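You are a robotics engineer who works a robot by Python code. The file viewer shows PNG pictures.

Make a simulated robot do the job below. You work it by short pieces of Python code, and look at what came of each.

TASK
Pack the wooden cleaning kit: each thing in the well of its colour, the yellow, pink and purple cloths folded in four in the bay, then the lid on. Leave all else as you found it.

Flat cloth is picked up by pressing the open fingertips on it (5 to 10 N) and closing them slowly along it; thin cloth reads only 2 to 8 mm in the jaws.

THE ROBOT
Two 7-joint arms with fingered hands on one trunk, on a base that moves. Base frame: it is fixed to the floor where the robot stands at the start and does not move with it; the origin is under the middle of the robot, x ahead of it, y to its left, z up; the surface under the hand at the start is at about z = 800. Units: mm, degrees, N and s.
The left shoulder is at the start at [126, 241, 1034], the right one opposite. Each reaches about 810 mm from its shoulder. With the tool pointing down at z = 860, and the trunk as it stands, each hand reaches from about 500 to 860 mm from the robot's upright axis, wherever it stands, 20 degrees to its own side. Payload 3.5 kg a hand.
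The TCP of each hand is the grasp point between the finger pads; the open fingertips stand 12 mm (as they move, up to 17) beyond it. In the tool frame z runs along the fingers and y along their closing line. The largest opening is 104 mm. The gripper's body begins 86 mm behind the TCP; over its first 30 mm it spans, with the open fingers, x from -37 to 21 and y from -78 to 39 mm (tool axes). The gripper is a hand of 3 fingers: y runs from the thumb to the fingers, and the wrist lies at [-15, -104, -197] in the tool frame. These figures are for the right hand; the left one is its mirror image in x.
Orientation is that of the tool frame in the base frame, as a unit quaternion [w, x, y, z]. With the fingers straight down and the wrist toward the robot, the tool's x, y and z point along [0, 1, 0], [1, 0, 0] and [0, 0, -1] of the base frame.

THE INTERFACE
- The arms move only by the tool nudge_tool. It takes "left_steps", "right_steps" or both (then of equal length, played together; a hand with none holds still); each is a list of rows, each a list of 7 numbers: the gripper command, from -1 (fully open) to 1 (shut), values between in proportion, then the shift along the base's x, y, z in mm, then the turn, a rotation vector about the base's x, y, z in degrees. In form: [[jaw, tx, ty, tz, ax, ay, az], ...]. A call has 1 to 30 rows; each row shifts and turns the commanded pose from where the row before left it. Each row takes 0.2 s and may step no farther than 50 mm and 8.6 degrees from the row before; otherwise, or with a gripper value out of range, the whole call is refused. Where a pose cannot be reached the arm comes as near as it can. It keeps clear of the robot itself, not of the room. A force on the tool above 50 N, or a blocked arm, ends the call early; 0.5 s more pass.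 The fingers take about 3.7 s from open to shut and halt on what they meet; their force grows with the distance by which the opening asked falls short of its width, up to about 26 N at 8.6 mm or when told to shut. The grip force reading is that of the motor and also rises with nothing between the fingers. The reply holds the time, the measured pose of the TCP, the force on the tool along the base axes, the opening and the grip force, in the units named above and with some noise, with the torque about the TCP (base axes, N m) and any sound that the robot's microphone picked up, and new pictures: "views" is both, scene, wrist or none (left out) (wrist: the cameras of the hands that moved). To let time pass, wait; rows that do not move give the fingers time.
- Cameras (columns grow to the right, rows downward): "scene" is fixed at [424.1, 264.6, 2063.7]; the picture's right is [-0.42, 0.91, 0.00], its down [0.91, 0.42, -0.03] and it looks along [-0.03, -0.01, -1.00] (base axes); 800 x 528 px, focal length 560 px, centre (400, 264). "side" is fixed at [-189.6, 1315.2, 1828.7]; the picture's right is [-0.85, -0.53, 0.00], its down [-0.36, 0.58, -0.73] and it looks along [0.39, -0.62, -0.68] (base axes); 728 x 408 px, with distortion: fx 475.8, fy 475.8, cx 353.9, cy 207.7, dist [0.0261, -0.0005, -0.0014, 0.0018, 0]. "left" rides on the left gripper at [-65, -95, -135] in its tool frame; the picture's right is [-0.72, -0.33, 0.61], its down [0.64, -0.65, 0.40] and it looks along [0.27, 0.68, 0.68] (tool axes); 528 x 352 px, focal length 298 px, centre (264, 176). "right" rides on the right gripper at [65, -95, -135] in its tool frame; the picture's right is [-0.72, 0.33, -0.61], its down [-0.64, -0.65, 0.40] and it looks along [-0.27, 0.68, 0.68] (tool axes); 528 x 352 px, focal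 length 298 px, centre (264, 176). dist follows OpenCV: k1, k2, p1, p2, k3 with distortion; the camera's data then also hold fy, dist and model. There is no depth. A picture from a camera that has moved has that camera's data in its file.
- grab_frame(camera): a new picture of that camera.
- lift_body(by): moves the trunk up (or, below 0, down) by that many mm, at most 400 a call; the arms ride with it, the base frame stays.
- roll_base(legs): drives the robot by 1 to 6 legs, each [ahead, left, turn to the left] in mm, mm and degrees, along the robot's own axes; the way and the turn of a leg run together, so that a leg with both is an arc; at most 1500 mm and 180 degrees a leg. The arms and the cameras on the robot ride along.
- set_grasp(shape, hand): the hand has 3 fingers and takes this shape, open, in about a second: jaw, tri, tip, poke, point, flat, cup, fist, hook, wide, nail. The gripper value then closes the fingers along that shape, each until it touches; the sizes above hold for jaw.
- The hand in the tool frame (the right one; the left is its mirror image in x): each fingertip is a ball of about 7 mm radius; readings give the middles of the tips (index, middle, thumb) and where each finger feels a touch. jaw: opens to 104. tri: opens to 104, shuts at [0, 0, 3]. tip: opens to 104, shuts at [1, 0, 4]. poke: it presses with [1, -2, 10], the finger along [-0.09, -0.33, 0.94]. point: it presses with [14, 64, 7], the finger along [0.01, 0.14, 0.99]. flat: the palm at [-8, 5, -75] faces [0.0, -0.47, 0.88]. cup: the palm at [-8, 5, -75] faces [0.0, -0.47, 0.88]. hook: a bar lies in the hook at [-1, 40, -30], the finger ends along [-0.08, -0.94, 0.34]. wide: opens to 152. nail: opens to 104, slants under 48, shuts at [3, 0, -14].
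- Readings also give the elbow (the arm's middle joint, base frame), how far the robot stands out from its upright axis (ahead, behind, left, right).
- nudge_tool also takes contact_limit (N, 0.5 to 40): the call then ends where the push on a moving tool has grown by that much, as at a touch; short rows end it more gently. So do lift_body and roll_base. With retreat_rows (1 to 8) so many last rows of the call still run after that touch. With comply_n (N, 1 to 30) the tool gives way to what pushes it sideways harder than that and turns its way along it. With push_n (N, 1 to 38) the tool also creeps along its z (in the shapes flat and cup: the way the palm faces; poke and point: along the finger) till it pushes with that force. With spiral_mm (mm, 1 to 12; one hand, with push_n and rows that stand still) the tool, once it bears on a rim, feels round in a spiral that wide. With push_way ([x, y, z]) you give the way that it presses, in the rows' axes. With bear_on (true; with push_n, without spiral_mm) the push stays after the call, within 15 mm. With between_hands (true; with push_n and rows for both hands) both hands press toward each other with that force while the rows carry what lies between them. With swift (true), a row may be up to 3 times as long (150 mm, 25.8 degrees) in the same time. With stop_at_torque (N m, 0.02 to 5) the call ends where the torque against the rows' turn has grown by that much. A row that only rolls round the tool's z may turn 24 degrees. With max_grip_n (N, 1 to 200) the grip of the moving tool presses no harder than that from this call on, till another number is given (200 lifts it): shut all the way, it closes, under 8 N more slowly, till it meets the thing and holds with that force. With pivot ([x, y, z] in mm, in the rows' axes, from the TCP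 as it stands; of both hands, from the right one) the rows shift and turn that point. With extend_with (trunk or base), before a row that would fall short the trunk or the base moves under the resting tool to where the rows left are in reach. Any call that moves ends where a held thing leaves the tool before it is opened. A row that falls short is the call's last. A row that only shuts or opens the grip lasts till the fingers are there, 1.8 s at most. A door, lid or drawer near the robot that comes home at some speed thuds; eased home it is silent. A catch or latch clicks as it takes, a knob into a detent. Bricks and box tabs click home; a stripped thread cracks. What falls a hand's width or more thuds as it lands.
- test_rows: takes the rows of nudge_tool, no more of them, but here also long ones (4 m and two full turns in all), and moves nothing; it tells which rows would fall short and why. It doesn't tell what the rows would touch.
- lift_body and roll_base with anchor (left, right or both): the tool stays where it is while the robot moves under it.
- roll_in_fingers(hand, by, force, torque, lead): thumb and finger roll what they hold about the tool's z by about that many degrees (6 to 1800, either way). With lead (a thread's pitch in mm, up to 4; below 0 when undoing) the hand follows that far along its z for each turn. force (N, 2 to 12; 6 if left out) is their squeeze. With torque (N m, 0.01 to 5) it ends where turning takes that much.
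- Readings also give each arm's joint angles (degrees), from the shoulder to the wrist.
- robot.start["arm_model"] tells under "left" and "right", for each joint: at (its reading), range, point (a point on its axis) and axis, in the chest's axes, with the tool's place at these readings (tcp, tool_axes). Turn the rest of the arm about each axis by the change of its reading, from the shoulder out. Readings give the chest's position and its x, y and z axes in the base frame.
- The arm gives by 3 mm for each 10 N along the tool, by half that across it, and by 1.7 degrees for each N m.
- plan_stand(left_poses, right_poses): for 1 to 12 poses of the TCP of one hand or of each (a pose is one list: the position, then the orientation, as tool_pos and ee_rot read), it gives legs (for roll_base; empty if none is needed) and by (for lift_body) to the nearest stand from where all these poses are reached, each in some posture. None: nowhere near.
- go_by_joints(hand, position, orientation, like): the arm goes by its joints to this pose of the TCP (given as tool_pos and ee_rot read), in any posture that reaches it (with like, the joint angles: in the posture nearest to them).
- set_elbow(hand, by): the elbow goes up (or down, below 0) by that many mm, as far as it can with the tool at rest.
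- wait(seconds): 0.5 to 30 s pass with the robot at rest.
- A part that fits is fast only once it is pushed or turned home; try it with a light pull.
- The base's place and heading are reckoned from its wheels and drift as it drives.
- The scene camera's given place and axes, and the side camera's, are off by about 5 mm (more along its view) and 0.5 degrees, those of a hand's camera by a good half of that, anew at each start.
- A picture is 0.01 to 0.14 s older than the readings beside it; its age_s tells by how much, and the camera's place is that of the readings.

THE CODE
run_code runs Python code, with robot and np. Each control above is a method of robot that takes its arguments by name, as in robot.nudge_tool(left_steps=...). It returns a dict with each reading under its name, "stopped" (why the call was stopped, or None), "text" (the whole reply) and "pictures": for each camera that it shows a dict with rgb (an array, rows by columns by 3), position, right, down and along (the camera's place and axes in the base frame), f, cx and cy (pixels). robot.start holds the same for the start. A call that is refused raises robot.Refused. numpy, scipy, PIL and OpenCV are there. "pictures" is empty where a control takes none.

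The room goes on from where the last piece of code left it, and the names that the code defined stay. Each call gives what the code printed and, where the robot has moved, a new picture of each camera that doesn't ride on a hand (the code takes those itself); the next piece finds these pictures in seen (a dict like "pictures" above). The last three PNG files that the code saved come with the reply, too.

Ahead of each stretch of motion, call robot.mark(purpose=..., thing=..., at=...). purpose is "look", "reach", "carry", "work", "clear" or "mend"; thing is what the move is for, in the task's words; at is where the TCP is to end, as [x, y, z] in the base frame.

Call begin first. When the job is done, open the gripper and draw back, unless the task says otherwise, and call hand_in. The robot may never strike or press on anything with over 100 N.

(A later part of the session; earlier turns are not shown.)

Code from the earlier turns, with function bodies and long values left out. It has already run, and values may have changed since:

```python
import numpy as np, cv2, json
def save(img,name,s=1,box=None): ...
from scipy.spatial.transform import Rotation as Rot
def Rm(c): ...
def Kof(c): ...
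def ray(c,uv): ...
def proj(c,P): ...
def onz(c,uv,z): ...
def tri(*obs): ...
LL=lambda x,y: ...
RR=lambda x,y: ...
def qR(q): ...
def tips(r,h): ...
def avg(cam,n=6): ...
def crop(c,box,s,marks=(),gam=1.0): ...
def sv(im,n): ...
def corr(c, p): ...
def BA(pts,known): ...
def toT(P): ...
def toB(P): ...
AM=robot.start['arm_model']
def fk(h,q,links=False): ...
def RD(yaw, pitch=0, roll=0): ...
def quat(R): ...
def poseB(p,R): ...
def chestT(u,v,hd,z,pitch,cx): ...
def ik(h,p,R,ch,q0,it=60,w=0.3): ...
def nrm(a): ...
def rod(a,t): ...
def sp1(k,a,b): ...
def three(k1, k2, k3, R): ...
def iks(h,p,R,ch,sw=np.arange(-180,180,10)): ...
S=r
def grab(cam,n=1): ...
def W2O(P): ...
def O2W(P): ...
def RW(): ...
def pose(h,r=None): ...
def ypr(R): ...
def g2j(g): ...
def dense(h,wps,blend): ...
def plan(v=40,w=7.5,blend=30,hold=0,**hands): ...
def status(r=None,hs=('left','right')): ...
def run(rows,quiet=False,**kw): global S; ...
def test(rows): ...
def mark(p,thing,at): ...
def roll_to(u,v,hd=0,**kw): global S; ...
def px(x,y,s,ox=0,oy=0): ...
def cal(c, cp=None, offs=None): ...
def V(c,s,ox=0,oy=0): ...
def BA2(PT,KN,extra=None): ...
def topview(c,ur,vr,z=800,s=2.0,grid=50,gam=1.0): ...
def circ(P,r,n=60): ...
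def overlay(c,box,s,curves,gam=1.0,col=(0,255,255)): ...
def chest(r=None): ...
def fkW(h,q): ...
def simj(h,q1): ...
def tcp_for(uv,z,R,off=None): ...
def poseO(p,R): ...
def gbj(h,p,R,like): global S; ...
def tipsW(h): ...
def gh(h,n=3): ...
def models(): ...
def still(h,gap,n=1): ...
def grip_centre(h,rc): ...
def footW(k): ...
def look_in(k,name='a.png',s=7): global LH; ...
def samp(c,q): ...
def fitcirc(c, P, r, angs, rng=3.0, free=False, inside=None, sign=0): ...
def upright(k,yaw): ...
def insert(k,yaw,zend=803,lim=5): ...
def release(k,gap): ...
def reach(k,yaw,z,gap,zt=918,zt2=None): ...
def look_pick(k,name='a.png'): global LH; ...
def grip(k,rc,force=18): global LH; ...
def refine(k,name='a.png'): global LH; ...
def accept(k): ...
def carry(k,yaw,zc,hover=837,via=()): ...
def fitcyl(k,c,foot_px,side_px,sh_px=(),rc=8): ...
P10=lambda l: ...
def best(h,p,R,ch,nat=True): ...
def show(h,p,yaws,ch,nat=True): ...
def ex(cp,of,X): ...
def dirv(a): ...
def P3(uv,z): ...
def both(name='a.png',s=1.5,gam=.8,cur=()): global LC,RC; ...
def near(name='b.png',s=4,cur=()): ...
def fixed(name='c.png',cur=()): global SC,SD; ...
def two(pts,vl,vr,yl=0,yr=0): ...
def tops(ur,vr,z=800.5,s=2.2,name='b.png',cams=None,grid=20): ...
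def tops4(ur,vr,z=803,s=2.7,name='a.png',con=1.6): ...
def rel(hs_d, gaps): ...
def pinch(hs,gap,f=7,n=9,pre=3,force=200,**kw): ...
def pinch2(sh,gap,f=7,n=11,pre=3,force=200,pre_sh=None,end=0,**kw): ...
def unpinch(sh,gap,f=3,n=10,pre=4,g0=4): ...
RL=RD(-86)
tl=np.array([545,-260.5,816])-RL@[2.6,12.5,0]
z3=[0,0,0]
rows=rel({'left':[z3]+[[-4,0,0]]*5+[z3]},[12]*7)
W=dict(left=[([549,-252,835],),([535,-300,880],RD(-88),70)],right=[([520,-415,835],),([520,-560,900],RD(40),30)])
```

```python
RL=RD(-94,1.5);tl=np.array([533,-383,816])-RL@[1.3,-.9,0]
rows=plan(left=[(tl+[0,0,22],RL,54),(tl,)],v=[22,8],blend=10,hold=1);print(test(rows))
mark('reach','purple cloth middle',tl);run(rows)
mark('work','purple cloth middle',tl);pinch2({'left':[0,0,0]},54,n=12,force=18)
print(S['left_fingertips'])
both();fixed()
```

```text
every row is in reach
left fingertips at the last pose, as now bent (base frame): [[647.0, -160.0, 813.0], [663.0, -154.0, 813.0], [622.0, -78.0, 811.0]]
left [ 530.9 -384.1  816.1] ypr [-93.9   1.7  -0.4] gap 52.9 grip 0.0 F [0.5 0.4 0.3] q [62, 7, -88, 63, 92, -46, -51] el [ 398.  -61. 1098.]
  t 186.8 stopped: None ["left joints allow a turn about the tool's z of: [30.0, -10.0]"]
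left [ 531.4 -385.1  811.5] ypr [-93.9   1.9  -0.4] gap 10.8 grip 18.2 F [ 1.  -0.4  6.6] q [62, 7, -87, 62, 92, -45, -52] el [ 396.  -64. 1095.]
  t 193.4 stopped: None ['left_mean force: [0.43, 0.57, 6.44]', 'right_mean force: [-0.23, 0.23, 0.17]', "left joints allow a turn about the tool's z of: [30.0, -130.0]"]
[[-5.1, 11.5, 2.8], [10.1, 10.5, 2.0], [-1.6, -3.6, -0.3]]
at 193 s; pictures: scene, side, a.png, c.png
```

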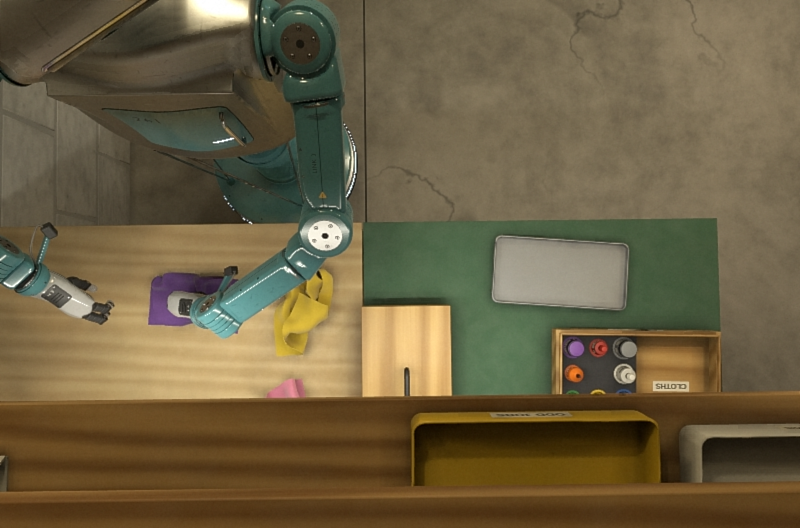

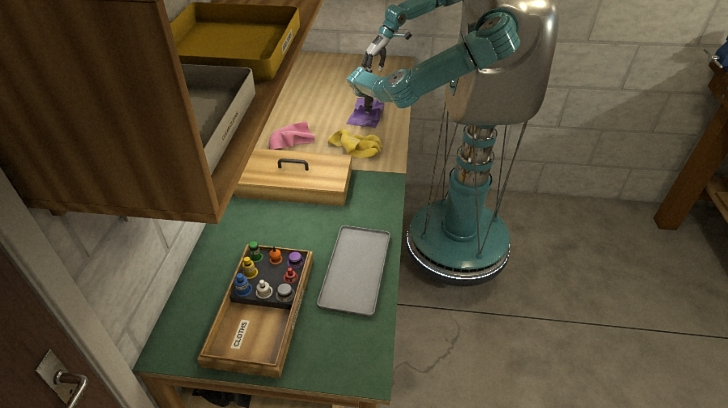

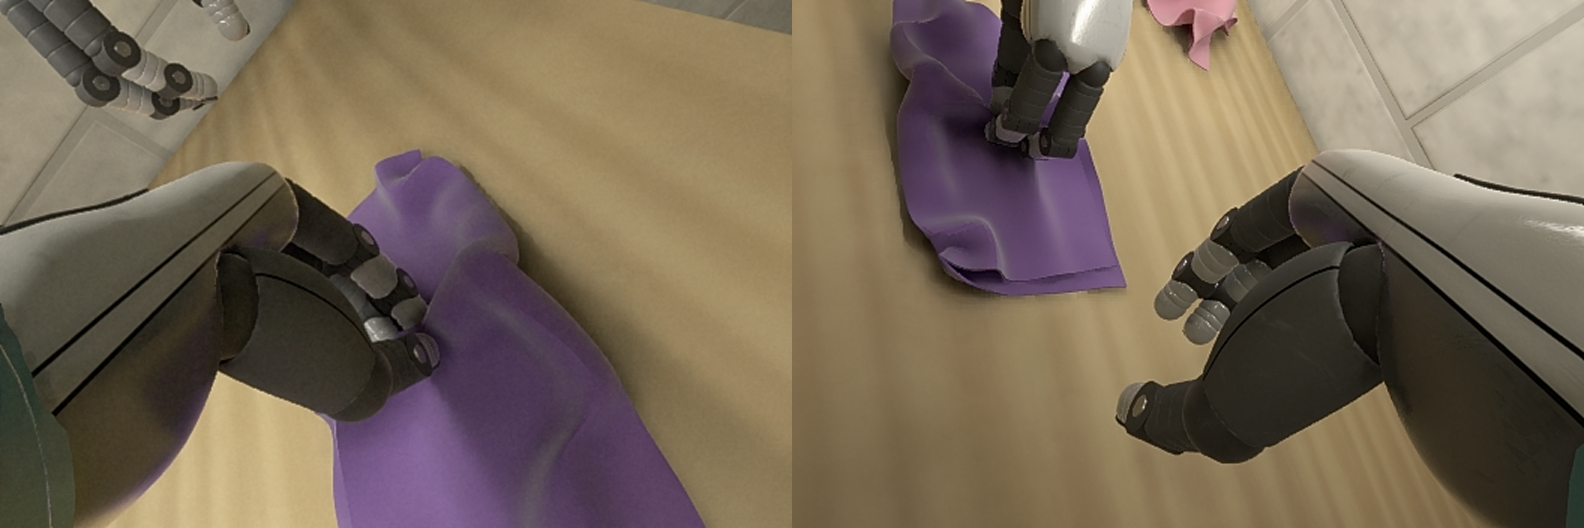

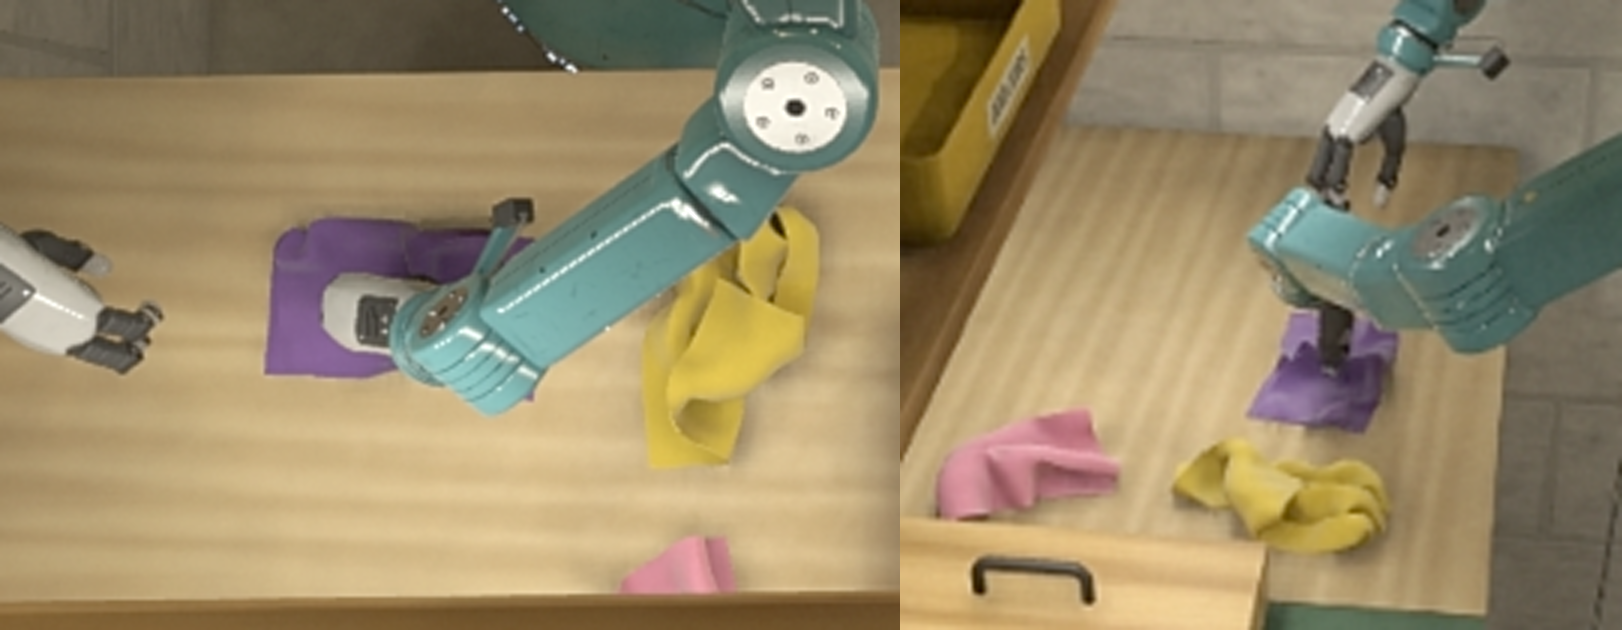

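```python
rows=plan(left=[([531,-385,835],),([535,-378,950],RD(-90))],v=[8,18],blend=8,hold=3)
mark('work','purple cloth',[535,-378,950]);run(rows)
both();fixed()
```

```text
left [ 534.7 -377.2  946.6] ypr [-90.5   0.1  -0. ] gap 8.3 grip 17.4 F [ 0.6  0.1 -0.4] q [76, 14, -86, 84, 88, -54, -27] el [ 426.  -23. 1164.]
  t 196.3 stopped: None ['left_mean force: [0.6, 0.47, -0.19]', 'right_mean force: [-0.26, 0.35, 0.49]', "left joints allow a turn about the tool's z of: [70.0, -160.0]"]
at 197 s; pictures: scene, side, a.png, c.png
```

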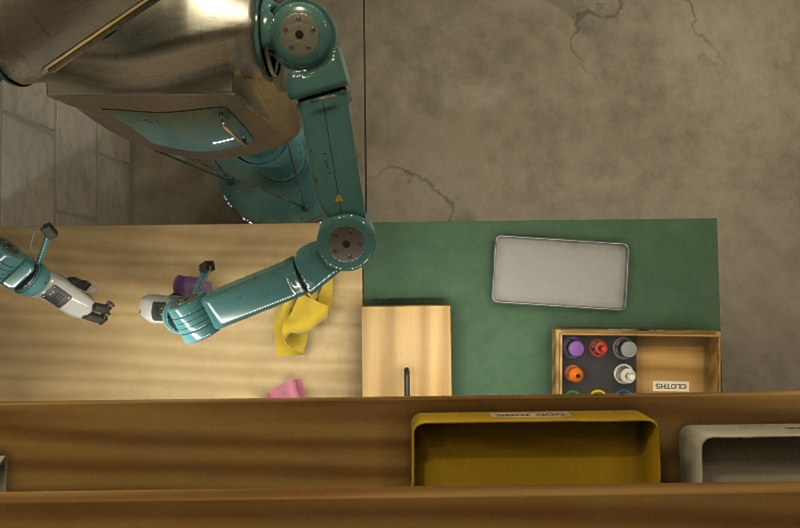

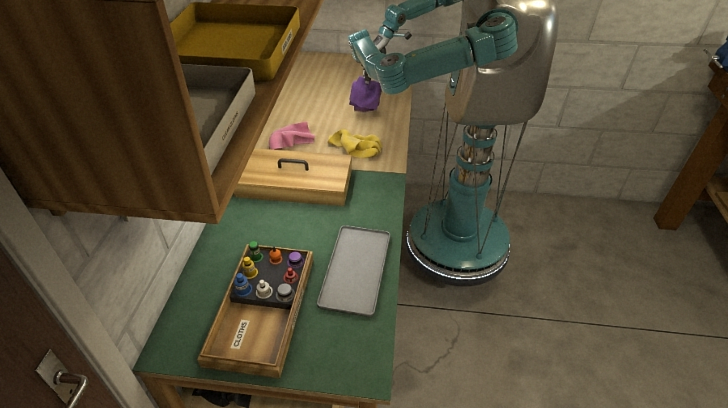

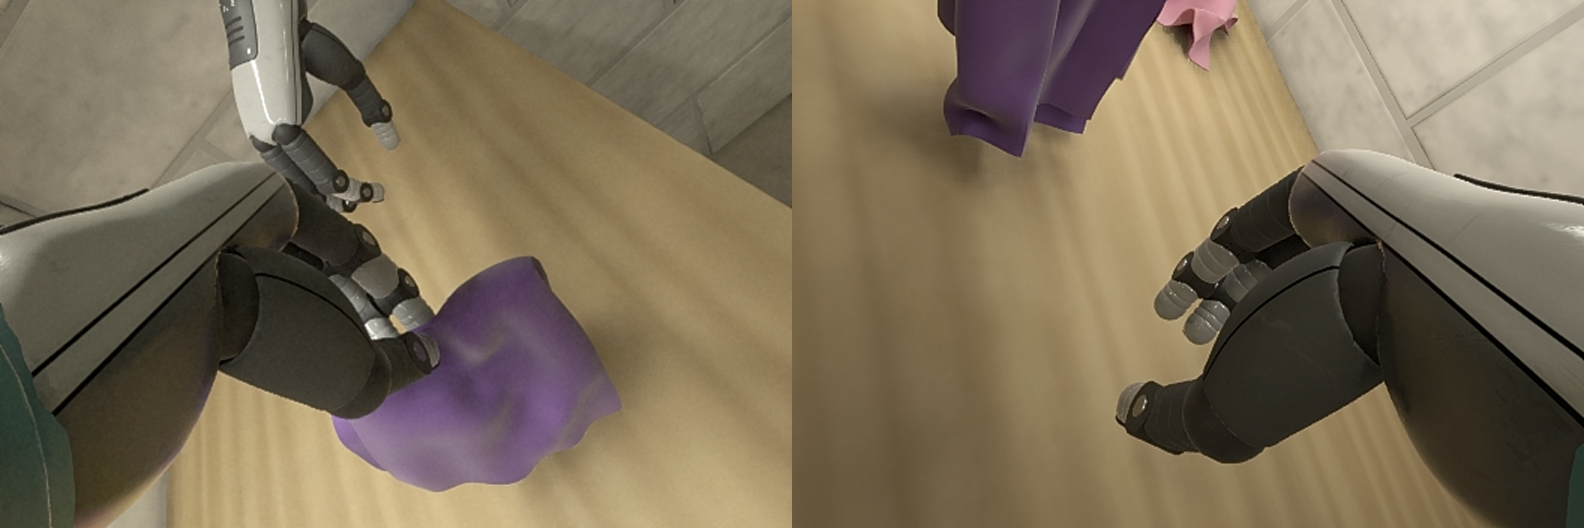

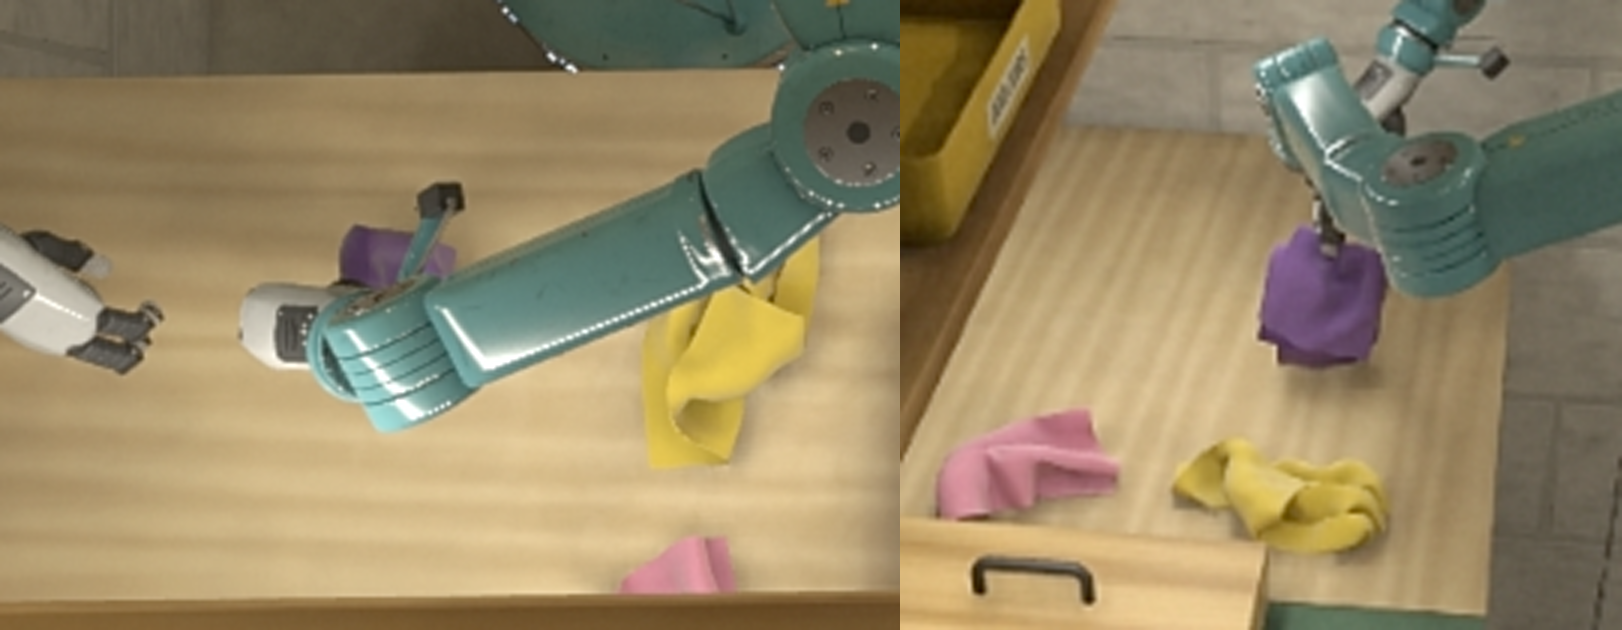

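```python
rows=plan(left=[([625,-345,935],RD(-15)),([590,-345,885],),([540,-345,845],),([490,-345,826],)],v=[26,14,14,12],blend=15,hold=2)
t=test(rows);print(t)
mark('work','purple cloth',[490,-345,826]);run(rows)
both();fixed();tops4((450,650),(-480,-220),name='b.png',con=1.4,z=806)
```

```text
every row is in reach
left fingertips at the last pose, as now bent (base frame): [[594.0, -106.0, 823.0], [590.0, -88.0, 824.0], [580.0, -102.0, 826.0]]
left [ 489.9 -345.6  825.9] ypr [-14.8  -0.3   0.4] gap 7.9 grip 18.2 F [ 1.4 -0.1  0.1] q [57, 13, -96, 100, 14, -77, 83] el [ 377.  -31. 1073.]
  t 202.8 stopped: None ['left_mean force: [1.17, 0.81, 0.14]', 'right_mean force: [0.05, 0.34, 0.15]', "left joints allow a turn about the tool's z of: [60.0, -100.0]"]
at 203 s; pictures: scene, side, a.png, c.png, b.png
```

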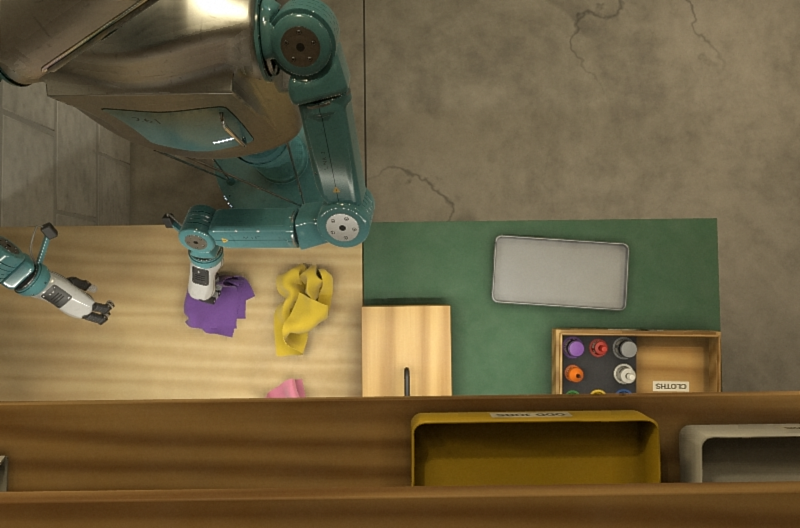

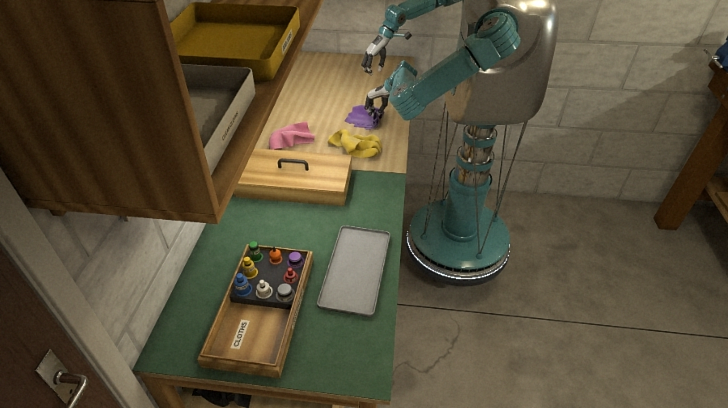

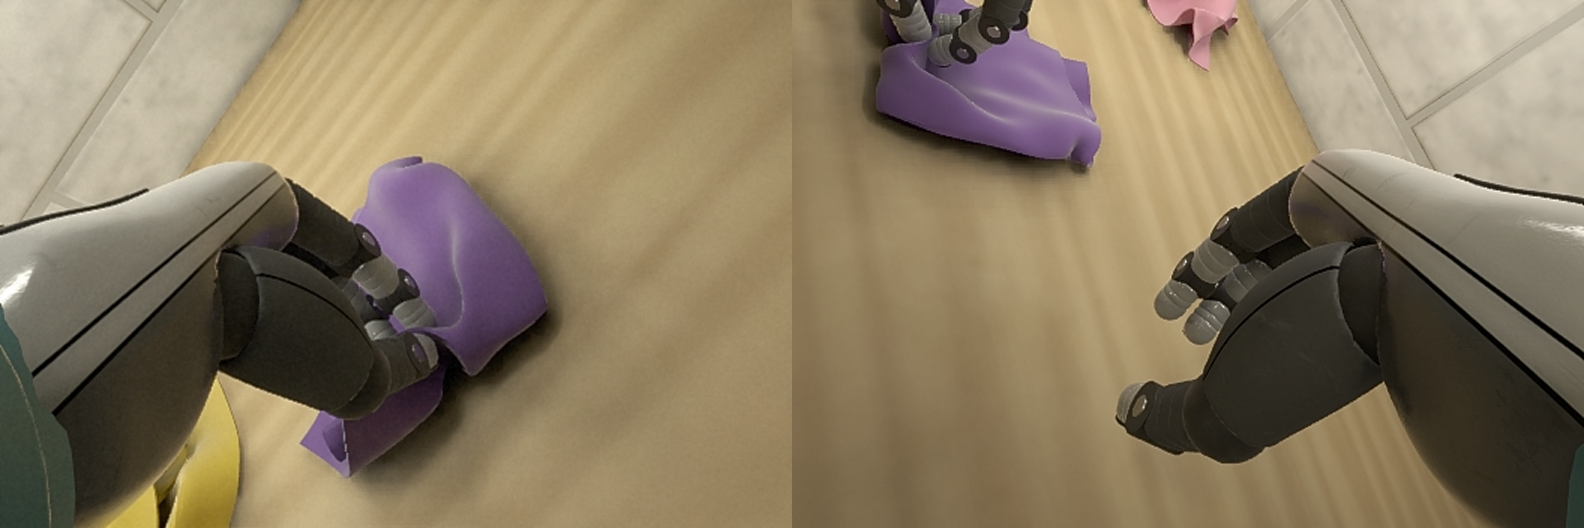

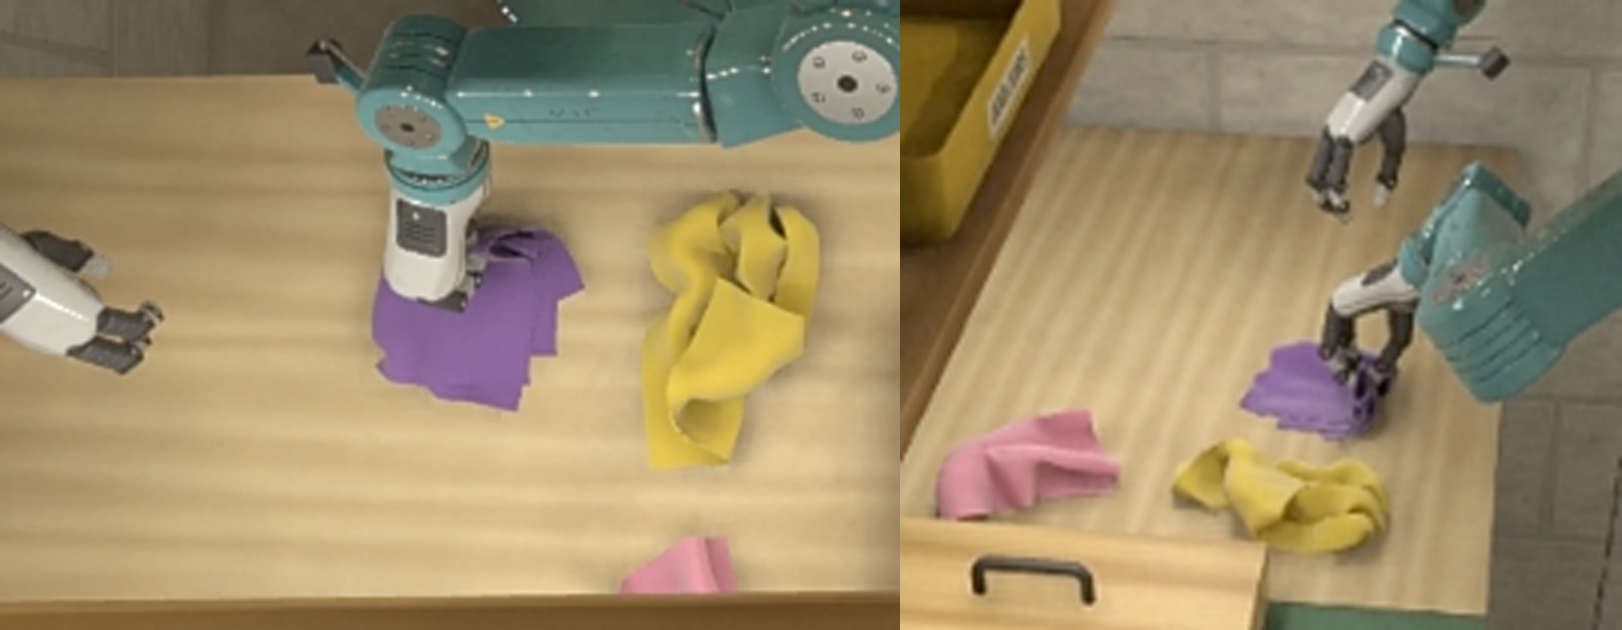

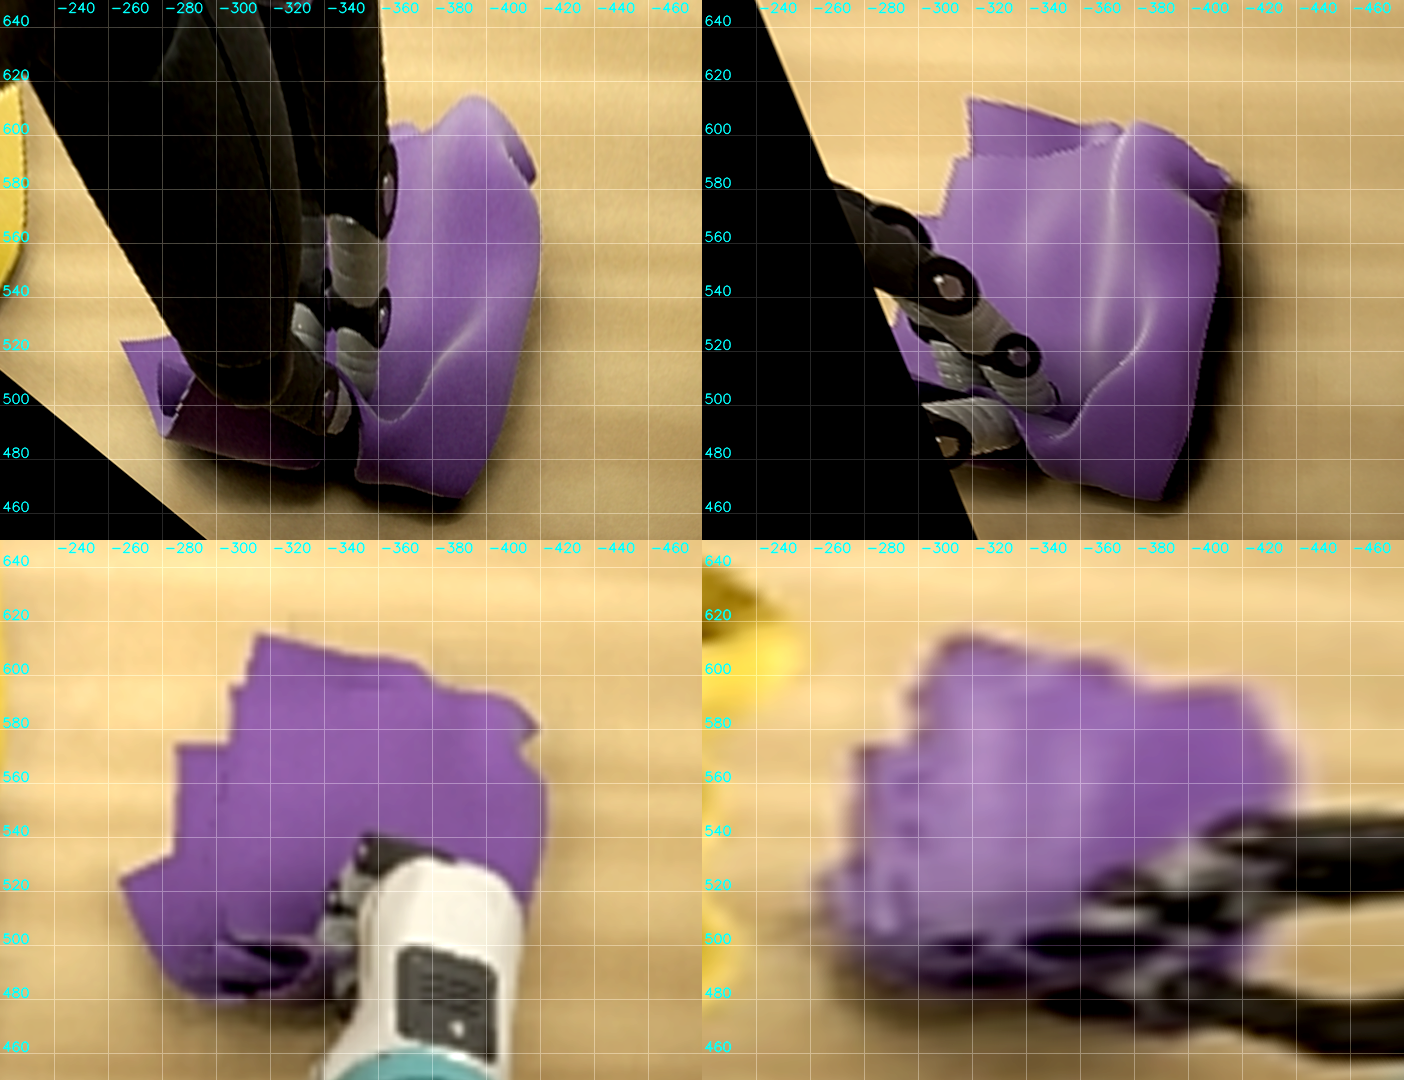

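```python
import inspect
status()
fixed(); both()
```

```text
left [ 489.9 -345.6  825.9] ypr [-14.8  -0.3   0.4] gap 7.9 grip 18.2 F [ 1.4 -0.1  0.1] q [57, 13, -96, 100, 14, -77, 83] el [ 377.  -31. 1073.]
right [ 520.1 -559.7  899.7] ypr [39.7 -0.1 -0.1] gap 30.2 grip 0.0 F [-0.   0.1  0.2] q [33, 63, -48, 116, 58, -49, 6] el [ 233. -812. 1133.]
  t 202.8 stopped: None ['left_mean force: [1.17, 0.81, 0.14]', 'right_mean force: [0.05, 0.34, 0.15]', "left joints allow a turn about the tool's z of: [60.0, -100.0]"]
at 203 s; pictures: c.png, a.png
```

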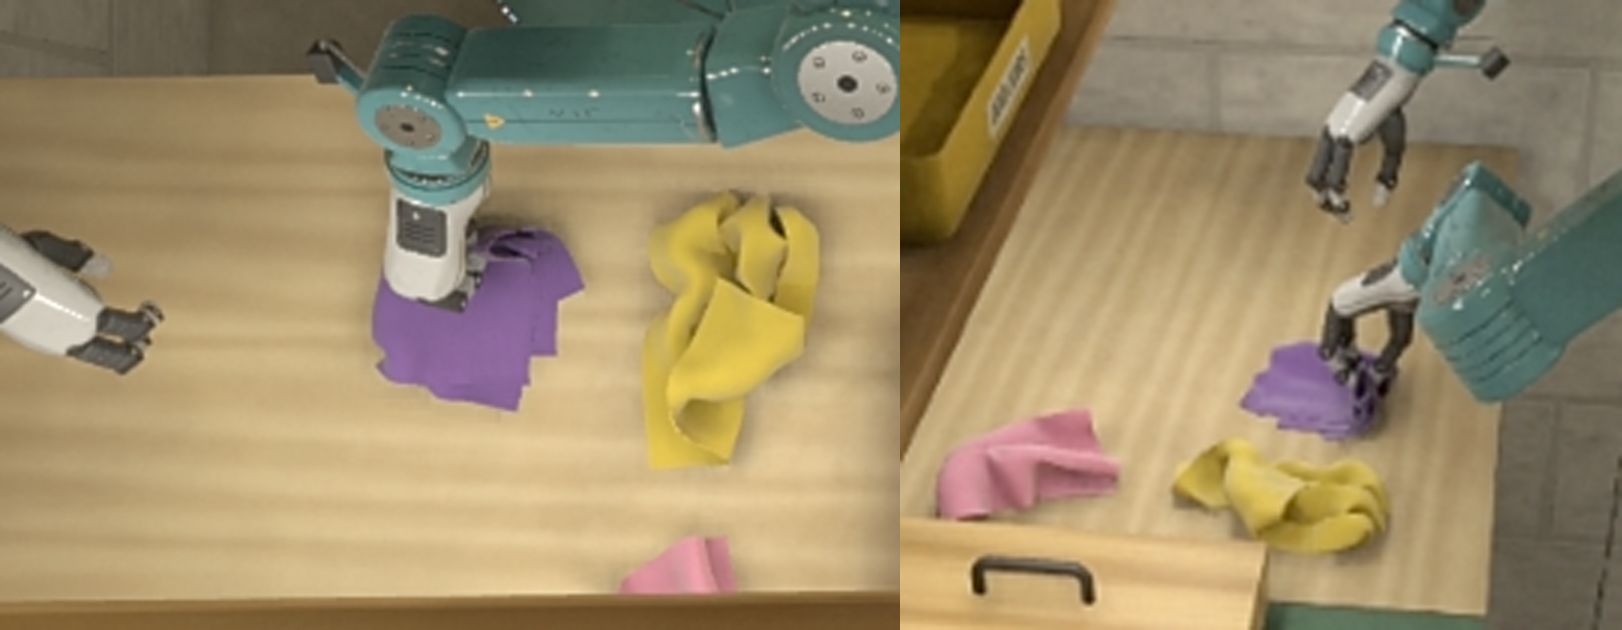

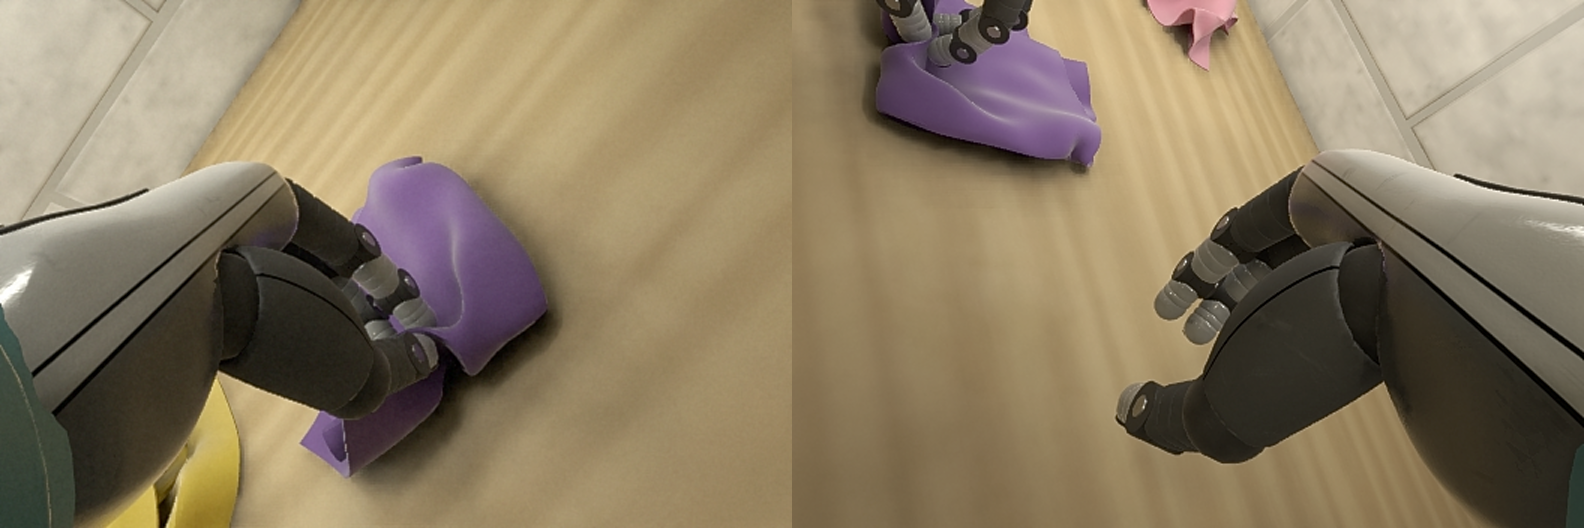

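```python
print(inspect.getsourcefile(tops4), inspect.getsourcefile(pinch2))
print([ (k,S[k]) for k in S if k not in('text','pictures')])
```

```text
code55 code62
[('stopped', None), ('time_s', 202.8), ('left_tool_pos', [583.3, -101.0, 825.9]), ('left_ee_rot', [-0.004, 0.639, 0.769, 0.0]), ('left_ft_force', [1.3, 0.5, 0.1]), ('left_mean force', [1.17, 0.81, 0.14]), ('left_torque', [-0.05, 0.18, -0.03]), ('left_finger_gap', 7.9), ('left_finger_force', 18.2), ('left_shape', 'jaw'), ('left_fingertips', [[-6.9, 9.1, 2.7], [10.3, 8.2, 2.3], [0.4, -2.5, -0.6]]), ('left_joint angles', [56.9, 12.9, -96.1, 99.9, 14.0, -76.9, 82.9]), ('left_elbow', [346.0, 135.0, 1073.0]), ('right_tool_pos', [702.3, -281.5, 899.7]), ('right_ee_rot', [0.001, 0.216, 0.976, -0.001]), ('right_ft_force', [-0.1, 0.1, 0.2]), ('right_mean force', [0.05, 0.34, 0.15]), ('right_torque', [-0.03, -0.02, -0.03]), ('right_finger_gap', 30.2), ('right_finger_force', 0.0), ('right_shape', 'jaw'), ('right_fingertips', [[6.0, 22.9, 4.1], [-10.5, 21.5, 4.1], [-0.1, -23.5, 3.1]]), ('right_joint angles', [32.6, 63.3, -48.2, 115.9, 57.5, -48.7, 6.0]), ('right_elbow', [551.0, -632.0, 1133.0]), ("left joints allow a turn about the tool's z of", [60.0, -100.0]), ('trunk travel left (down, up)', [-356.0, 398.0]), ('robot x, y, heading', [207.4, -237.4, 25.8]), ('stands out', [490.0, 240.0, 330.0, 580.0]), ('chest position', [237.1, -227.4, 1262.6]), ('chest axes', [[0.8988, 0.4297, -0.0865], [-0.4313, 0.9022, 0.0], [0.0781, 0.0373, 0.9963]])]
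at 203 s; pictures: none, as the robot has not moved
```

```python
SC,SD=grab('scene',10),grab('side',10);RC=gh('right',6);LC=gh('left',6)
def en(im,c=1.8,m=100): return np.clip((im.astype(float)-m)*c+128,0,255).astype(np.uint8)
sv(np.hstack([en(topview(SC,(440,680),(-450,-230),z=804,s=3.5,grid=20,gam=.8)),en(topview(SD,(440,680),(-450,-230),z=804,s=3.5,grid=20,gam=.8))]),'a.png')
sv(np.hstack([en(crop(RC,(40,0,220,125),5,gam=.7)),en(crop(LC,(190,200,315,325),5,gam=.6))]),'b.png')
m=AM['left'];print(m['range']);ch=chest();print(ch[0],ch[1]@np.array(m['point'][1])+ch[0])
ch=chestT(100,660,0,1259,5.1,32.5)
def RL_(yaw,lean): return Rot.from_euler('y',-lean,degrees=True).as_matrix()@RD(yaw)
for lean in (0,15,30,45):
  for h,y in(('left',-90),('right',90)):
    o=[]
    for p in([750,700,825],[750,600,930],[750,730,1040],[662,700,825],[662,600,930],[662,730,1040]):
        b=best(h,p,RL_(y,lean),ch);o.append(None if b is None else int(b[0]))
    print(lean,h,o)
```

```text
[[-66.0, 170.0], [-23.0, 147.0], [-147.0, 147.0], [2.0, 144.0], [-164.0, 164.0], [-115.0, 115.0], [-172.0, 172.0]]
[ 122.9 -311.5 1262.6] [ 142.   -70.9 1260.9]
0 left [None, None, None, None, 16, 38]
0 right [None, None, None, None, 37, 20]
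15 left [None, None, 34, 37, 30, 36]
15 right [None, 16, None, 25, 42, 31]
30 left [21, 20, 39, 40, 35, 44]
30 right [None, 36, 23, 33, 46, 34]
45 left [34, 28, 44, 43, 36, 37]
45 right [19, 41, 31, 35, 46, 35]
at 203 s; pictures: a.png, b.png
```

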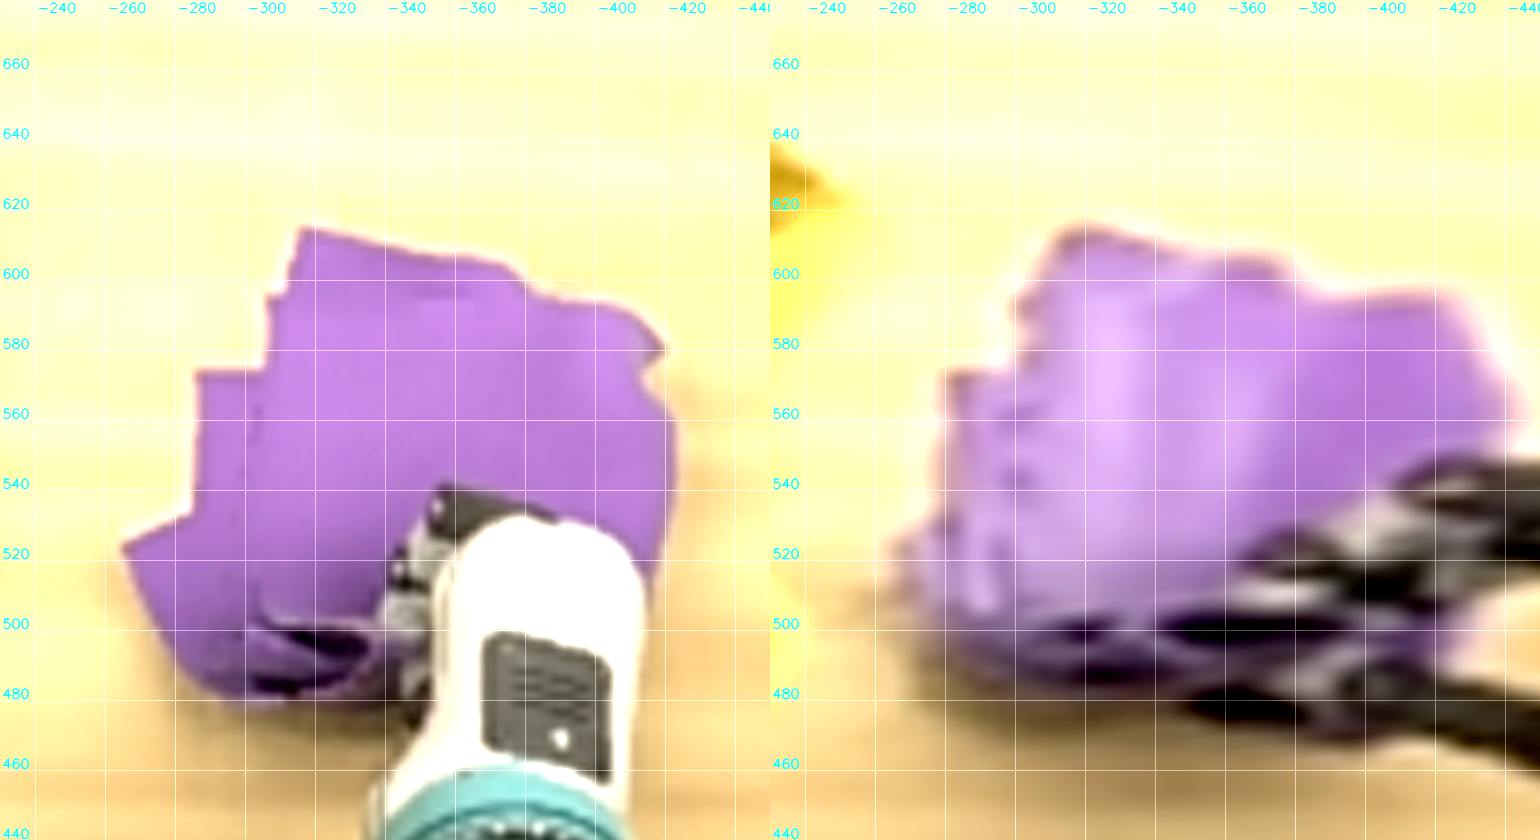

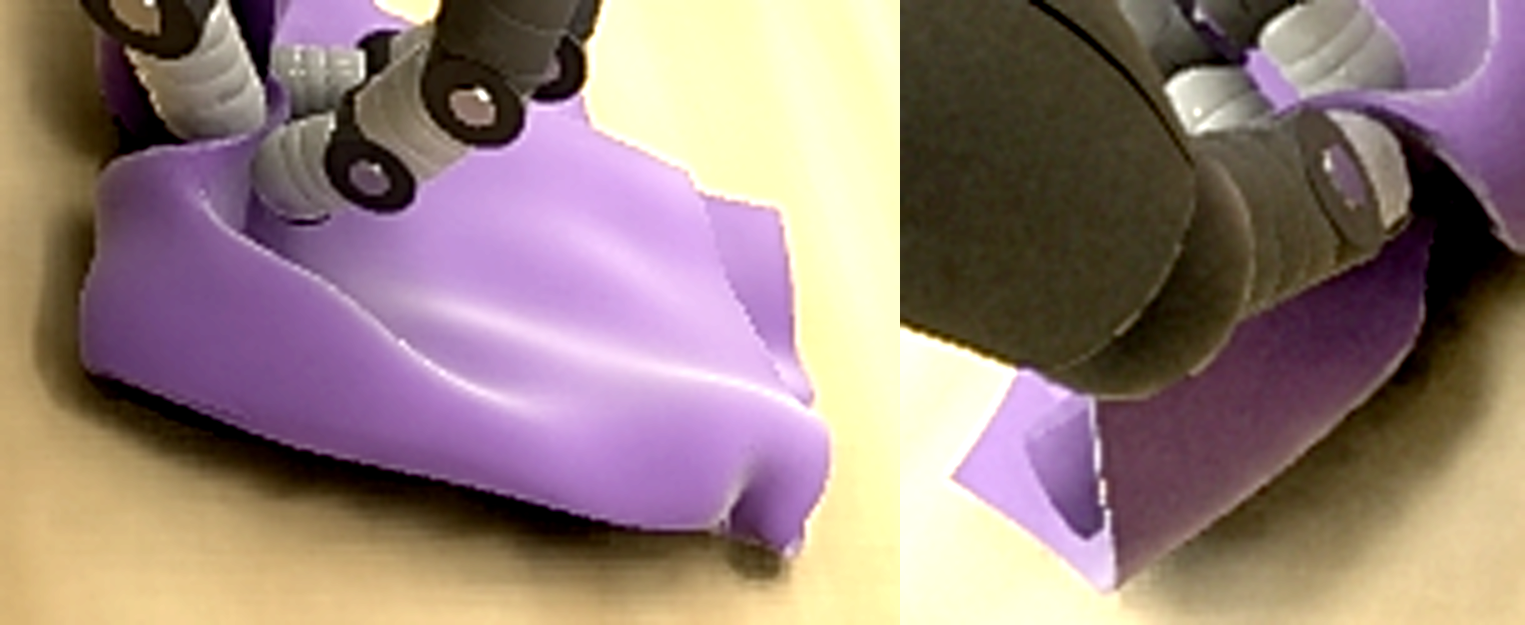

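```python
import time
ch=chest()
def sh(h,p,R,ch=None,nat=None):
    ch=ch or chest();a=[o for o in iks(h,p,R,ch,np.arange(-10,125,10)) if o[2][1]<100 and (nat is None or (o[2][5]<0)==nat)]
    if not a: print('  ',h,p,ypr(R).round(),None);return
    b=max(a,key=lambda x:min(x[0],35)-abs(x[1]-45)*.05);print('  ',h,np.round(p),ypr(R).round(),int(b[0]),int(b[1]),b[2].round().tolist(),b[3].round().tolist());return b
for y in(-100,-115,-130,-145): sh('left',[430,-320,1080],RD(y),nat=True)
for y in(30,45,65):
    for p in([470,-340,940],[530,-400,940]): sh('right',p,RD(y,0,85),nat=True)
for y in(-30,0,30): sh('left',[520,-330,910],RD(y,0,-85),nat=True)
for r in (0,45,70): sh('right',[520,-400,1150],RD(0,0,r),nat=True)
rows=plan(left=[([488,-343,880],RD(-25)),([430,-310,1080],RD(-115))],right=[([520,-550,915],RD(40,0,15)),([510,-440,960],RD(45,0,80),50)],v=[18,32],blend=20,hold=3)
print(len(rows['left_steps']),test(rows))
```

```text
   left [ 430 -320 1080] [-100.   -0.    0.] 27 60 [69.0, 22.0, -57.0, 117.0, 86.0, -84.0, -15.0] [407.0, 22.0, 1147.0]
   left [ 430 -320 1080] [-115.   -0.    0.] 34 70 [78.0, 23.0, -67.0, 110.0, 100.0, -79.0, -32.0] [420.0, 24.0, 1187.0]
   left [ 430 -320 1080] [-130.   -0.    0.] 37 80 [87.0, 21.0, -77.0, 102.0, 113.0, -77.0, -51.0] [431.0, 14.0, 1226.0]
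   left [ 430 -320 1080] [-145.   -0.    0.] 35 90 [95.0, 17.0, -87.0, 96.0, 125.0, -79.0, -69.0] [438.0, -7.0, 1262.0]
   right [ 470 -340  940] [30. -0. 85.] 47 40 [17.0, 26.0, -30.0, 86.0, 117.0, -57.0, -7.0] [224.0, -669.0, 994.0]
   right [ 530 -400  940] [30. -0. 85.] 43 40 [27.0, 25.0, -26.0, 68.0, 121.0, -70.0, -11.0] [271.0, -668.0, 1011.0]
   right [ 470 -340  940] [45. -0. 85.] 40 40 [28.0, 21.0, -34.0, 71.0, 118.0, -75.0, -11.0] [280.0, -646.0, 1007.0]
   right [ 530 -400  940] [45. -0. 85.] 29 50 [44.0, 22.0, -42.0, 46.0, 129.0, -85.0, -21.0] [340.0, -646.0, 1050.0]
   right [ 470 -340  940] [65. -0. 85.] 23 60 [51.0, 15.0, -61.0, 42.0, 135.0, -92.0, -25.0] [367.0, -603.0, 1062.0]
   right [530, -400, 940] [65. -0. 85.] None
   left [ 520 -330  910] [-30.  -0. -85.] 39 40 [30.0, 17.0, -40.0, 64.0, 124.0, -57.0, -17.0] [286.0, -1.0, 1003.0]
   left [ 520 -330  910] [  0.  -0. -85.] 41 30 [8.0, 19.0, -35.0, 91.0, 114.0, -20.0, -12.0] [183.0, 11.0, 972.0]
   left [ 520 -330  910] [ 30.  -0. -85.] 20 100 [61.0, 19.0, -127.0, 99.0, -48.0, -83.0, -150.0] [375.0, 6.0, 1083.0]
   right [ 520 -400 1150] [ 0. -0.  0.] 18 100 [112.0, 34.0, -90.0, 126.0, 71.0, -91.0, 92.0] [399.0, -694.0, 1341.0]
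   right [ 520 -400 1150] [ 0. -0. 45.] 8 40 [42.0, 35.0, -21.0, 136.0, 55.0, -86.0, 75.0] [318.0, -716.0, 1075.0]
   right [ 520 -400 1150] [ 0. -0. 70.] 10 40 [22.0, 38.0, -12.0, 134.0, 63.0, -56.0, 72.0] [240.0, -733.0, 1038.0]
20 every row is in reach
left fingertips at the last pose, as now bent (base frame): [[507.0, -104.0, 1077.0], [525.0, -102.0, 1078.0], [514.0, -91.0, 1080.0]]
right fingertips at the last pose, as now bent (base frame): [[646.0, -156.0, 965.0], [649.0, -157.0, 949.0], [632.0, -199.0, 960.0]]
at 203 s; pictures: scene, side
```

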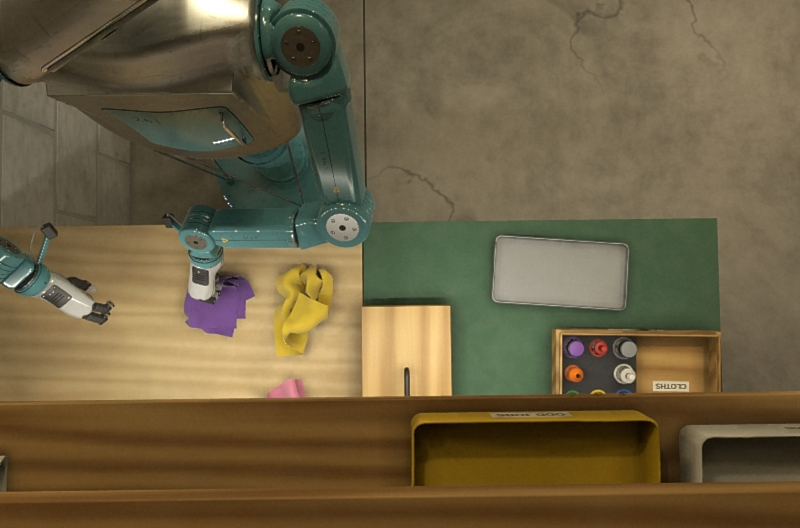

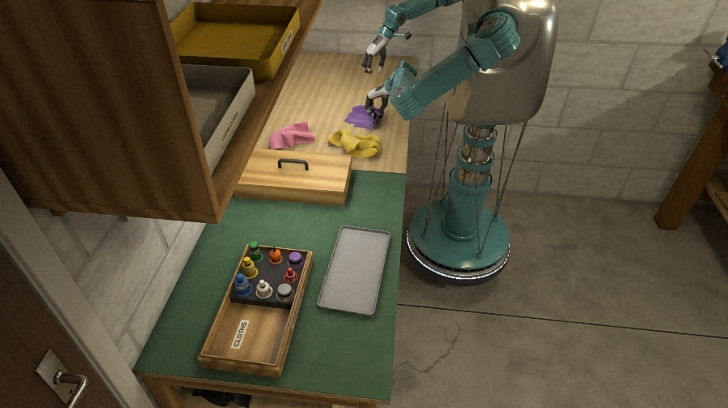

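```python
mark('mend','purple cloth corner',[510,-440,960]);run(rows)
both(s=1.5);fixed()
```

```text
left [ 429.5 -309.2 1080.3] ypr [-114.8   -0.     0. ] gap 7.9 grip 18.3 F [ 0.2  0.  -0.6] q [93, 29, -85, 111, 112, -64, -37] el [ 420.   50. 1255.]
right [ 510.7 -440.5  960.2] ypr [44.9 -0.1 79.9] gap 49.7 grip 0.0 F [ 1.6 -1.4 -1.1] q [39, 33, -41, 63, 130, -82, -17] el [ 310. -701. 1055.]
  t 206.9 stopped: None ['left_mean force: [0.41, 0.54, -0.4]', 'right_mean force: [2.06, -0.43, -1.13]', "left joints allow a turn about the tool's z of: [150.0, -180.0]", "right joints allow a turn about the tool's z of: [130.0, -30.0]"]
at 208 s; pictures: scene, side, a.png, c.png
```

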